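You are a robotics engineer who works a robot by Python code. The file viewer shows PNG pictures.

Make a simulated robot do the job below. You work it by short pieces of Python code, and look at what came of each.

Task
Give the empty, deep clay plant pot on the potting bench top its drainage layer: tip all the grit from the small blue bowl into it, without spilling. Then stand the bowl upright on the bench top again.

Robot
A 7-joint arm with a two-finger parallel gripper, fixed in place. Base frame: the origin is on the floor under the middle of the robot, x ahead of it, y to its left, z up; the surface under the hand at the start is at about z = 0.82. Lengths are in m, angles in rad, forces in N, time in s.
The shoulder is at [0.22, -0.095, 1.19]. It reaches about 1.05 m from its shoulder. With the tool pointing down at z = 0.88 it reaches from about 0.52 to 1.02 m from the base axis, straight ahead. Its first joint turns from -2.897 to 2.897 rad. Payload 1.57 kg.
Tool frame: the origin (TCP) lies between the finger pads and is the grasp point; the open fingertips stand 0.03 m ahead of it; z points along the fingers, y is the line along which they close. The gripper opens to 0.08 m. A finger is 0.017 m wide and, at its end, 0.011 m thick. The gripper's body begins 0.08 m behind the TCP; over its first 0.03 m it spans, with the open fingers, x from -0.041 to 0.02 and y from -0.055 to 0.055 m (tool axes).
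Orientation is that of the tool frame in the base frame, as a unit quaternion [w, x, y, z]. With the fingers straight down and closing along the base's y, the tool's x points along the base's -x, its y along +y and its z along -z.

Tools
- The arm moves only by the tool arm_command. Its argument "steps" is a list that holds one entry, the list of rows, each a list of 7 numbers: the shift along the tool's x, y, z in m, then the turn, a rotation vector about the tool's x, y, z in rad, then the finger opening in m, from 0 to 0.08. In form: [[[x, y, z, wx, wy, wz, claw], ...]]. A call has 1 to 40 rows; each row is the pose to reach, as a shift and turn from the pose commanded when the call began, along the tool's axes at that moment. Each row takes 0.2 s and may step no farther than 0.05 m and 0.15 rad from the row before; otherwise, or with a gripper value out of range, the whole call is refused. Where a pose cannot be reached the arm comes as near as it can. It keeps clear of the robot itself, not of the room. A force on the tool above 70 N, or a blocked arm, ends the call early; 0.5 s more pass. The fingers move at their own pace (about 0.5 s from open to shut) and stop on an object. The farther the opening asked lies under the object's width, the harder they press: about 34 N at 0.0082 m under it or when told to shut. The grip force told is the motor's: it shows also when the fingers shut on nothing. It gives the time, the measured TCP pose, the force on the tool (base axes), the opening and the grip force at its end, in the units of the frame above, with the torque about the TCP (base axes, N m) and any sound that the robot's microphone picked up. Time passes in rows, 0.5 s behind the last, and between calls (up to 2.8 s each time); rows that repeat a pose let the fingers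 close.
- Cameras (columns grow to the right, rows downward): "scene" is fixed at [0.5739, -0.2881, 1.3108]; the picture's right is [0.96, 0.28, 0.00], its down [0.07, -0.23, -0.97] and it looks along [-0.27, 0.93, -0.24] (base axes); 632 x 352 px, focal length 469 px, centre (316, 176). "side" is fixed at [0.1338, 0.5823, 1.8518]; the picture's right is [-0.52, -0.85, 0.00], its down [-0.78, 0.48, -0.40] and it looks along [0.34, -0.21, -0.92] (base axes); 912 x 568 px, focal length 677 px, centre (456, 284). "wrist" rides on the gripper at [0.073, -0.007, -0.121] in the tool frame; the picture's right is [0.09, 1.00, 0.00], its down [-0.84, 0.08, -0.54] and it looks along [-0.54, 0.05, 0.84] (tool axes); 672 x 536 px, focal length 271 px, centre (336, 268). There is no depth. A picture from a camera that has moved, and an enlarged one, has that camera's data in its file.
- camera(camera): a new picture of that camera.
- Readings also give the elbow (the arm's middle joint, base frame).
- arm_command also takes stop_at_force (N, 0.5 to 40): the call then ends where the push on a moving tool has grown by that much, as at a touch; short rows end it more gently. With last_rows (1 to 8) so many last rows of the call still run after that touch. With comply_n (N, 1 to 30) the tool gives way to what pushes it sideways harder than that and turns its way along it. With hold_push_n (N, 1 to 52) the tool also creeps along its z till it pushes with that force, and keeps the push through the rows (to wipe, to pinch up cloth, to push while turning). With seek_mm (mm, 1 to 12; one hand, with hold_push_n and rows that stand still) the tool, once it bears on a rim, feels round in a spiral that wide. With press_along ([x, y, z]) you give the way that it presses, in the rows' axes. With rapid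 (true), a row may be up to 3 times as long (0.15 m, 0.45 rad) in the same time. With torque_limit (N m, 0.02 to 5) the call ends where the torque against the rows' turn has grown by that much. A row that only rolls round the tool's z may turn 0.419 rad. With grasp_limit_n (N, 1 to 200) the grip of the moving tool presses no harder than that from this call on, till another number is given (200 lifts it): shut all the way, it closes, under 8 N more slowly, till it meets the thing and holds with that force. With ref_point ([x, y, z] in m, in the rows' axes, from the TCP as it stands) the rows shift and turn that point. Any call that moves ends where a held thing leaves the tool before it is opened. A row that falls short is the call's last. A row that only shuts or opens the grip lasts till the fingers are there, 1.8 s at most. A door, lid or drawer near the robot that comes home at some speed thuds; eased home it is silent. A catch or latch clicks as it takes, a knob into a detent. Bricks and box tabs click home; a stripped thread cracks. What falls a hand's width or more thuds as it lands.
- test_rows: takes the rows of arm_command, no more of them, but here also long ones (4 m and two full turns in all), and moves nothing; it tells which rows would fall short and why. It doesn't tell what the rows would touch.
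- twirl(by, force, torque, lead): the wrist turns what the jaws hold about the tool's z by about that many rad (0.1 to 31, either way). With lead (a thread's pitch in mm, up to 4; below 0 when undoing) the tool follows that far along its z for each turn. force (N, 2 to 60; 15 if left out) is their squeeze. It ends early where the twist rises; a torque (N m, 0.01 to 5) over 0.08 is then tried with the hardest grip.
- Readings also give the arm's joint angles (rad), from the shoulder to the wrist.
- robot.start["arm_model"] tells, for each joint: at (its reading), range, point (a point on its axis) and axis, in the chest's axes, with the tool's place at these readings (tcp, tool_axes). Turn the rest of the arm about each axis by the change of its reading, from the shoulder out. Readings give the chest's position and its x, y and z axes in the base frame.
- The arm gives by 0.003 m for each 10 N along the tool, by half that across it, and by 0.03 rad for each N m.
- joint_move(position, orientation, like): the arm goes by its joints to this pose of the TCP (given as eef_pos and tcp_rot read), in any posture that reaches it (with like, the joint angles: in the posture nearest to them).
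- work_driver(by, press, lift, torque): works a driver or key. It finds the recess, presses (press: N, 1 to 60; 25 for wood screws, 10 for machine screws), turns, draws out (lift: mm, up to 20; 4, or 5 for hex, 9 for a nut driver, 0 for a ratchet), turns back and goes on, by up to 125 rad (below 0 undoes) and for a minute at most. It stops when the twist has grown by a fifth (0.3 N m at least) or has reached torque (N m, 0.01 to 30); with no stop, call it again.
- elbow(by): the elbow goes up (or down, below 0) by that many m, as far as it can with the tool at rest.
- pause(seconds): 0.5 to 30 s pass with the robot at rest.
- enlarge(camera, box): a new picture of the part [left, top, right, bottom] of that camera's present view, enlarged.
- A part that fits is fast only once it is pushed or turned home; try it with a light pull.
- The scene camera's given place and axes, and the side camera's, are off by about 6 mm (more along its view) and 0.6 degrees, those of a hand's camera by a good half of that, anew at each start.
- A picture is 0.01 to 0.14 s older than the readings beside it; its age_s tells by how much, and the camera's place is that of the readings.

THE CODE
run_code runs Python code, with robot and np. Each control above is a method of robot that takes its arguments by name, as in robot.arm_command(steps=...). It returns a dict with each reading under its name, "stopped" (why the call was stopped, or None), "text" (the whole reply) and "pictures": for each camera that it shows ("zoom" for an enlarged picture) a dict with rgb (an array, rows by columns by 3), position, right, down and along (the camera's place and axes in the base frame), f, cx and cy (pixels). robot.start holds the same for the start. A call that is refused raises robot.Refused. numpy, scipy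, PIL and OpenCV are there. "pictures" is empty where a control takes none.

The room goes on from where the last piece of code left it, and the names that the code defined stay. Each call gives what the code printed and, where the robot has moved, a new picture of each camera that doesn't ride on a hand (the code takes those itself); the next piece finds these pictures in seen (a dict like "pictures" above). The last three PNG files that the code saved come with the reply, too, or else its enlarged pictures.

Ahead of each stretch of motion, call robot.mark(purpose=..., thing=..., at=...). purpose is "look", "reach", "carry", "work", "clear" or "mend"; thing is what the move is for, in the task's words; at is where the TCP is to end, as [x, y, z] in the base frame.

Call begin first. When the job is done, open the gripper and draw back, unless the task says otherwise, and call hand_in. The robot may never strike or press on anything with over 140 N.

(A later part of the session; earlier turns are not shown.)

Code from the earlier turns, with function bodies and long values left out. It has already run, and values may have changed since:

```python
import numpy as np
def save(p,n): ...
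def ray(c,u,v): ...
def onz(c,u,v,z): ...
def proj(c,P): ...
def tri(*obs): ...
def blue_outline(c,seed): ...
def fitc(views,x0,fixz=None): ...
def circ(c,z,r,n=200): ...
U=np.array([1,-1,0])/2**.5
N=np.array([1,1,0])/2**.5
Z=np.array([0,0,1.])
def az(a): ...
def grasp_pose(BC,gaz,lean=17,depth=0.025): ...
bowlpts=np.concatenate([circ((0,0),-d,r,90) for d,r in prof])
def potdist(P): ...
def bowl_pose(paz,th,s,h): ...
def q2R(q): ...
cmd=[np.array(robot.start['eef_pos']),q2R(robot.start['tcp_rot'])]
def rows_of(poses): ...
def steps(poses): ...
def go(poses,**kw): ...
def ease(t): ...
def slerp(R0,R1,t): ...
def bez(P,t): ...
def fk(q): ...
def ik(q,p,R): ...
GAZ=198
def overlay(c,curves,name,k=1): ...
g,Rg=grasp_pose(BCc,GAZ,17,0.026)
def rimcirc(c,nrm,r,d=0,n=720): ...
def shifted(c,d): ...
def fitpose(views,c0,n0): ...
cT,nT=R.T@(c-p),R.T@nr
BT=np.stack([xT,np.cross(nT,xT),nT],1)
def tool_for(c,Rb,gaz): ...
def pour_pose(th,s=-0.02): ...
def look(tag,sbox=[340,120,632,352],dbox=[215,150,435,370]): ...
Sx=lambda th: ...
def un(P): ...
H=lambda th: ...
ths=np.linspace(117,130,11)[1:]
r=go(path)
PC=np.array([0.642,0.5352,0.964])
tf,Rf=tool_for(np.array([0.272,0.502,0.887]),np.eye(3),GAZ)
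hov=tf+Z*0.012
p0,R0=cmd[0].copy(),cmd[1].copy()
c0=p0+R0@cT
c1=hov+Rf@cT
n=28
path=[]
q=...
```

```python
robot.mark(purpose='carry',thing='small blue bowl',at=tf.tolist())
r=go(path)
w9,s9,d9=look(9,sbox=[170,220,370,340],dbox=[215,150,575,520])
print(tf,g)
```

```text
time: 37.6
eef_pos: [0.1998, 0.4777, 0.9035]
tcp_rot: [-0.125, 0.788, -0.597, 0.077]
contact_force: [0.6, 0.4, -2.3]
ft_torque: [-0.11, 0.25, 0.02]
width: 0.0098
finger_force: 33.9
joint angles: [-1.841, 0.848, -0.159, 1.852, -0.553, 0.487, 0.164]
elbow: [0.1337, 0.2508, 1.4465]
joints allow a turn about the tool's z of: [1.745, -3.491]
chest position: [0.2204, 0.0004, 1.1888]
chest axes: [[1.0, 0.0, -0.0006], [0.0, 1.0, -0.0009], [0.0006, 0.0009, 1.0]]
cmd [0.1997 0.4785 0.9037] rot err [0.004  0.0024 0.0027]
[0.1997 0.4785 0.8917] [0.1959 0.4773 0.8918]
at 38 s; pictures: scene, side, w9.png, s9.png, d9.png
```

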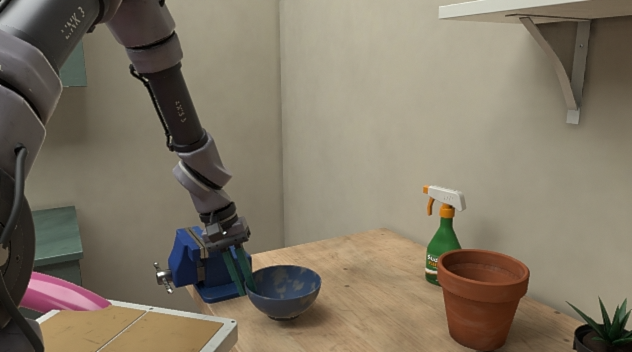

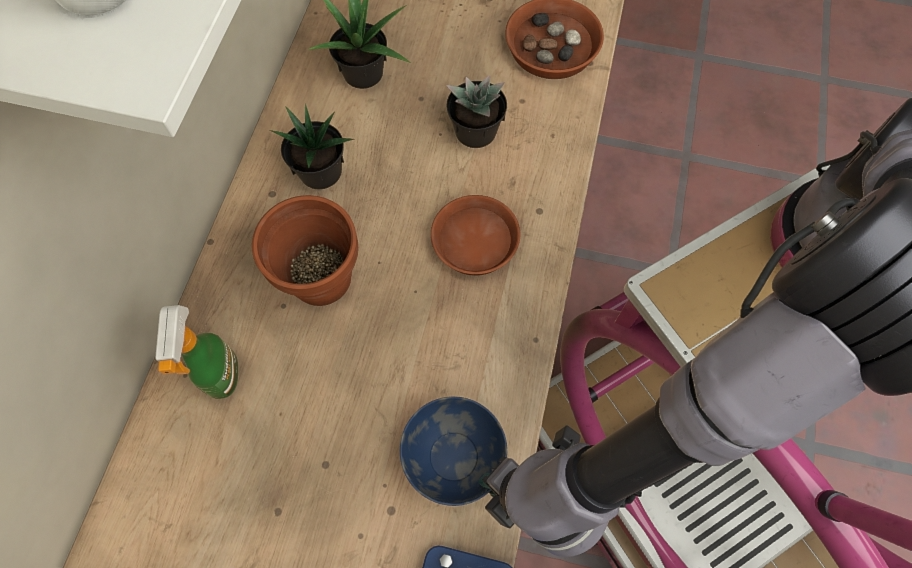

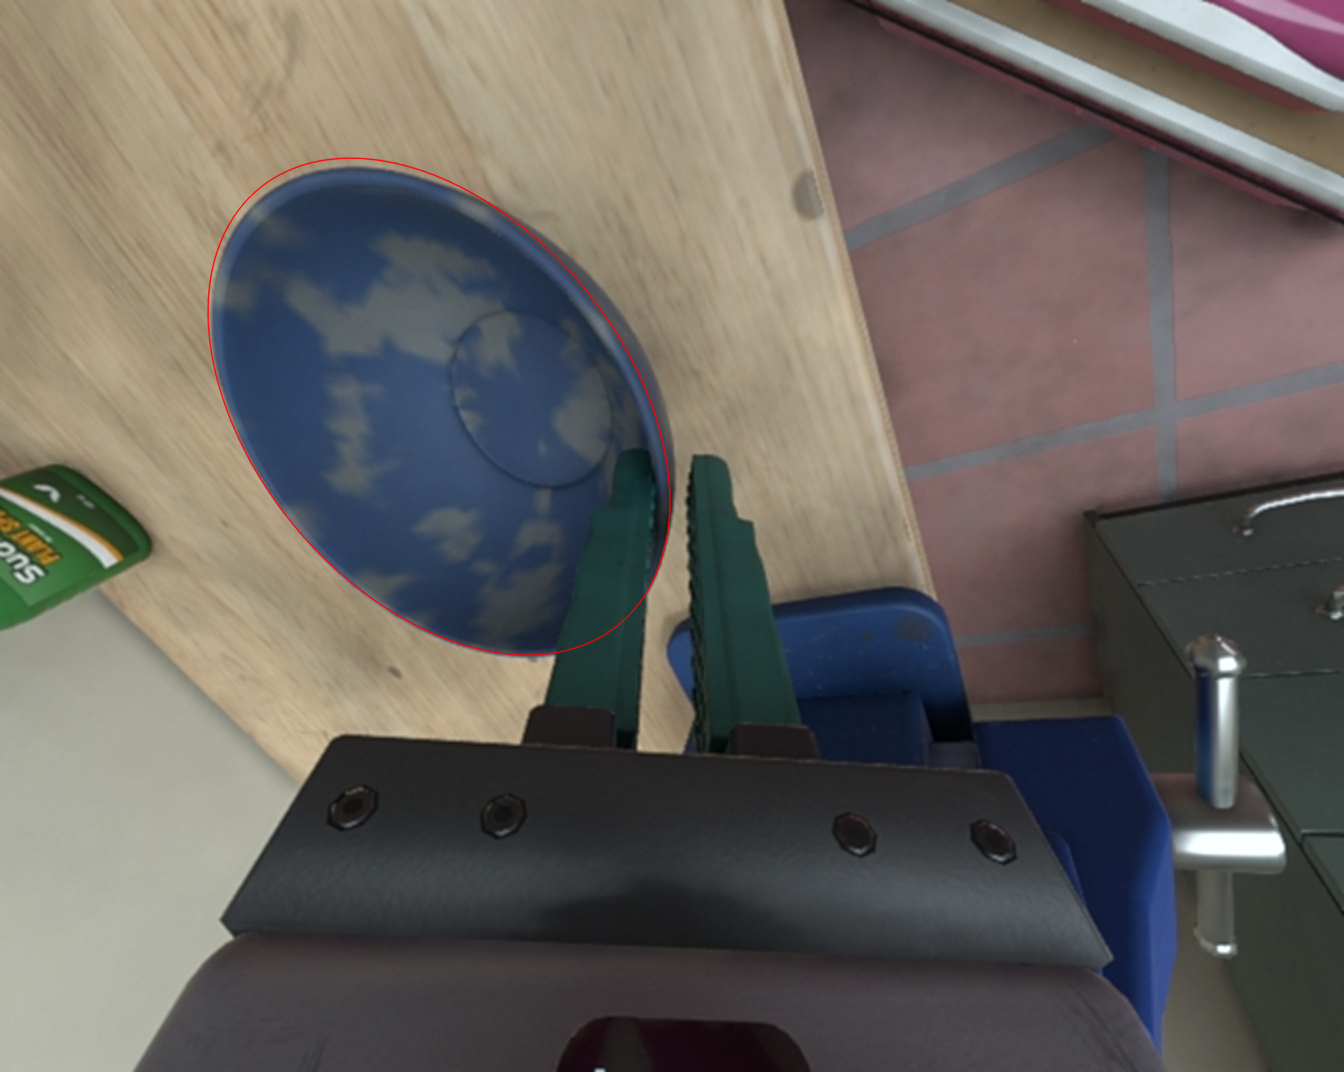

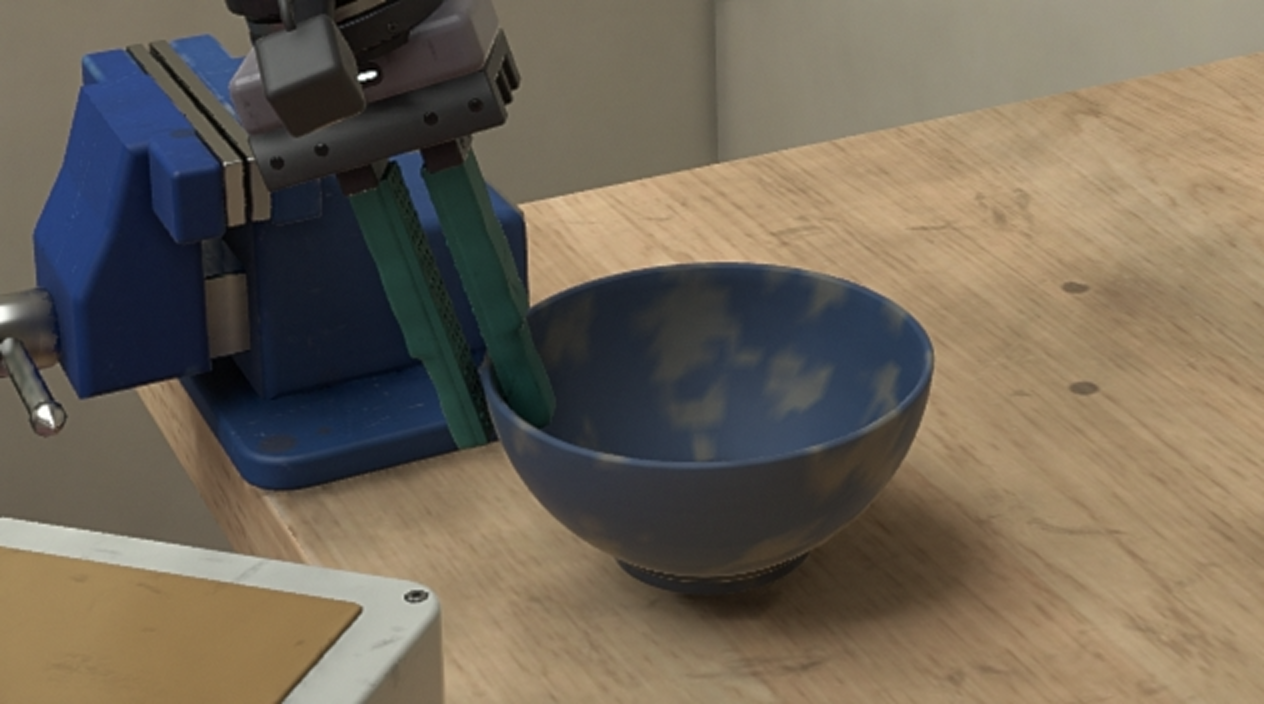

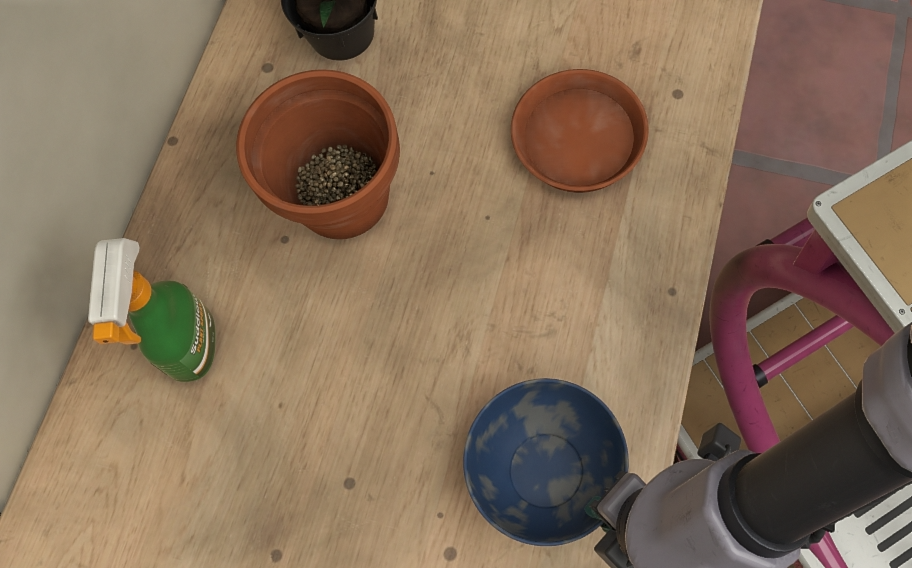

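```python
path=[(hov-Z*d,Rf,0.) for d in (.004,.008,.0105,.012,.0135,.0145)]
r=go(path,stop_at_force=4)
```

```text
time: 39.5
eef_pos: [0.2001, 0.478, 0.8918]
tcp_rot: [-0.127, 0.788, -0.598, 0.078]
contact_force: [-0.2, 0.7, -2.0]
ft_torque: [-0.04, 0.14, 0.02]
width: 0.0098
finger_force: 34.1
joint angles: [-1.847, 0.874, -0.166, 1.845, -0.553, 0.466, 0.182]
elbow: [0.1314, 0.2512, 1.4378]
joints allow a turn about the tool's z of: [1.745, -3.491]
chest position: [0.2203, 0.0004, 1.1888]
chest axes: [[1.0, 0.0, -0.0005], [0.0, 1.0, -0.0009], [0.0005, 0.0009, 1.0]]
stopped in row 6: the force on the tool changed by as much as was asked; the commanded pose now lies on the row's line, as far along as the tool got
cmd [0.2001 0.478  0.8918] rot err [0. 0. 0.]
at 39 s; pictures: scene, side
```

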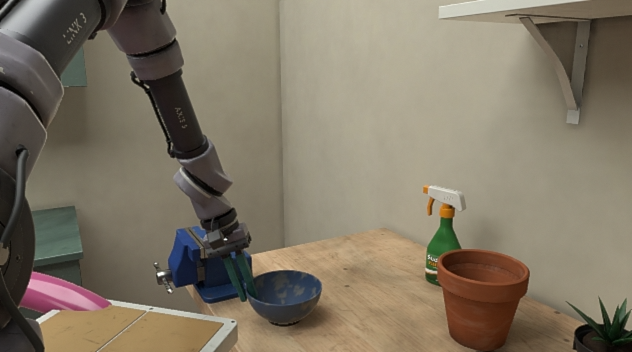

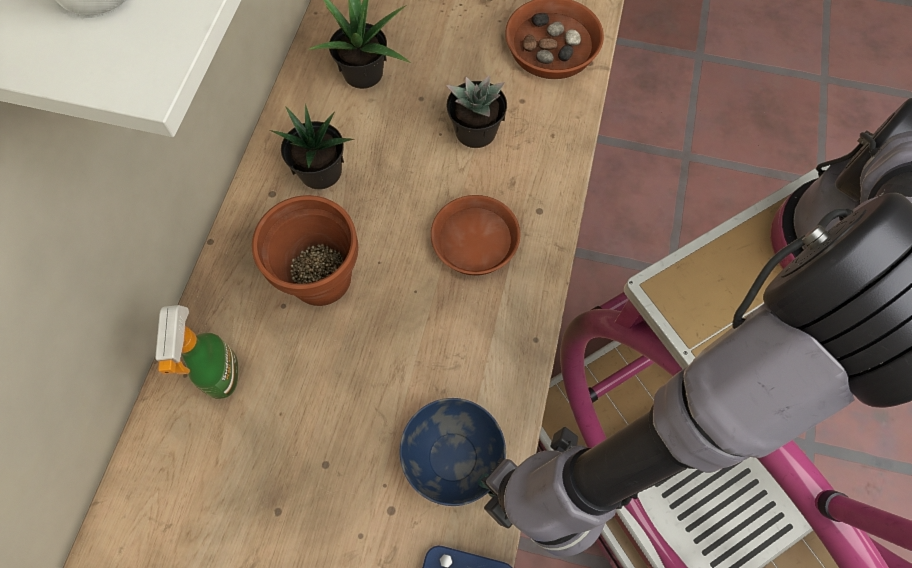

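```python
p0,R0=cmd[0].copy(),cmd[1].copy()
end=p0-R0[:,2]*.08+np.array([0.01,-0.05,.12])
robot.mark(purpose='clear',thing='small blue bowl',at=end.tolist())
path=[(p0,R0,w) for w in (.02,.034,.034,.034)]
n=10
path+=[(bez([p0,p0-R0[:,2]*.11,end],ease(t)),R0,float(np.interp(t,[0,.4,.9],[.034,.034,.08]))) for t in np.arange(1,n+1)/n]
r=go(path)
a=robot.enlarge(camera='side',box=[185,150,445,340])['pictures']['zoom']; save(a,'f1.png')
b=robot.enlarge(camera='scene',box=[215,258,345,338])['pictures']['zoom']; save(b,'f2.png')
w=robot.camera(camera='wrist')['pictures']['wrist']; overlay(w,[],'f3.png',2)
```

```text
time: 43.6
eef_pos: [0.1893, 0.4212, 1.0886]
tcp_rot: [-0.123, 0.789, -0.597, 0.076]
contact_force: [0.5, -0.7, 0.1]
ft_torque: [0.04, 0.0, 0.0]
width: 0.0795
finger_force: 0.1
joint angles: [-1.841, 0.431, -0.105, 1.997, -0.595, 0.806, -0.014]
elbow: [0.1649, 0.115, 1.5677]
joints allow a turn about the tool's z of: [3.84, -3.316]
chest position: [0.2203, 0.0, 1.1888]
chest axes: [[1.0, 0.0, -0.0005], [0.0, 1.0, -0.0005], [0.0005, 0.0005, 1.0]]
cmd [0.1881 0.4195 1.0882] rot err [-0.0043  0.0078  0.0027]
at 44 s; pictures: scene, side, f1.png, f2.png, f3.png
```

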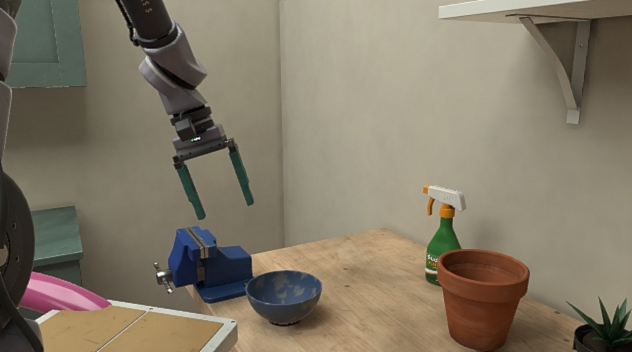

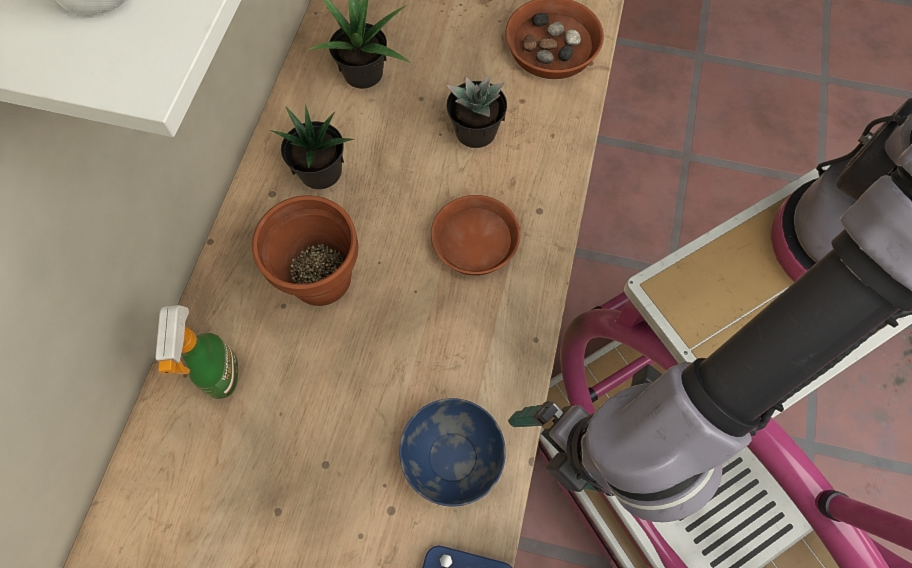

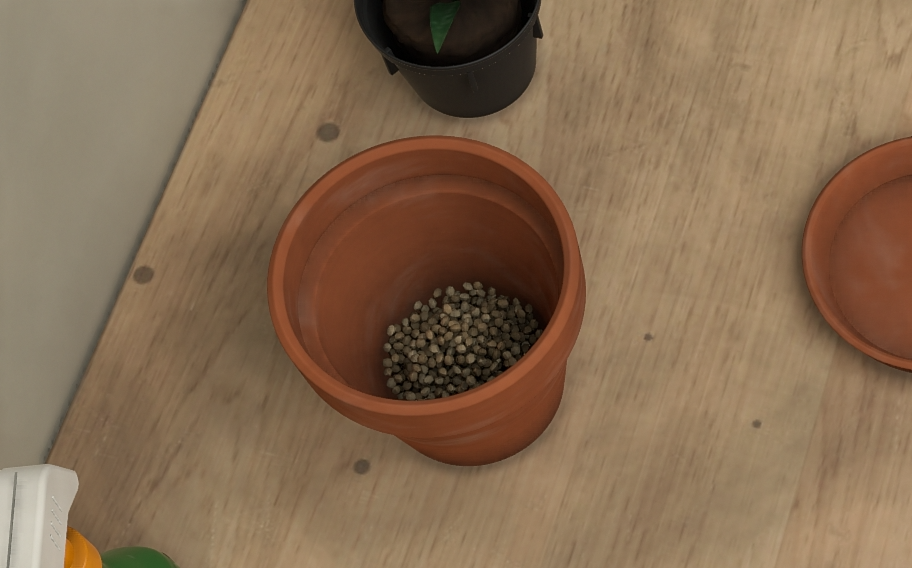

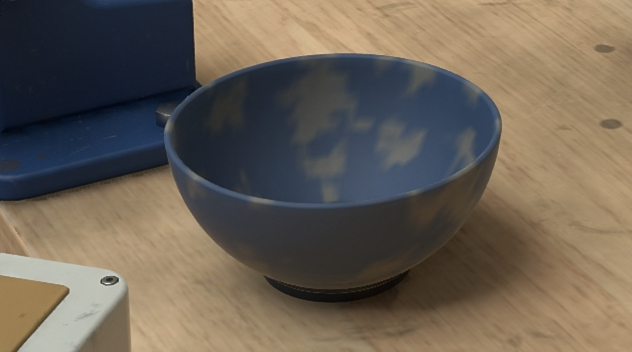

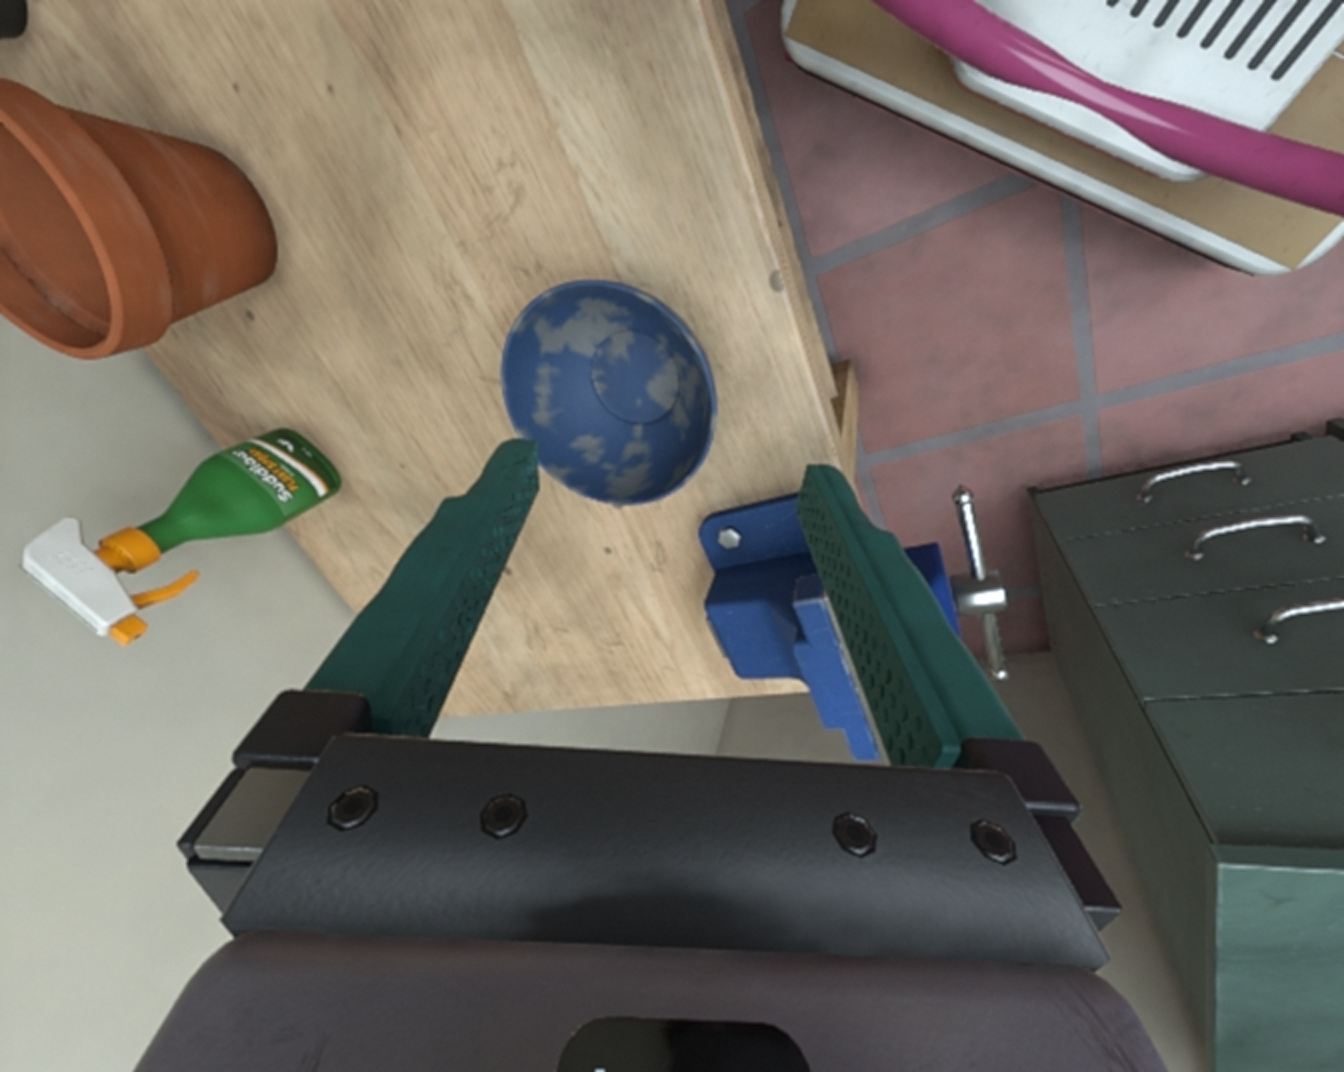

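Request:
hand_in()

```text
Handed in.
```

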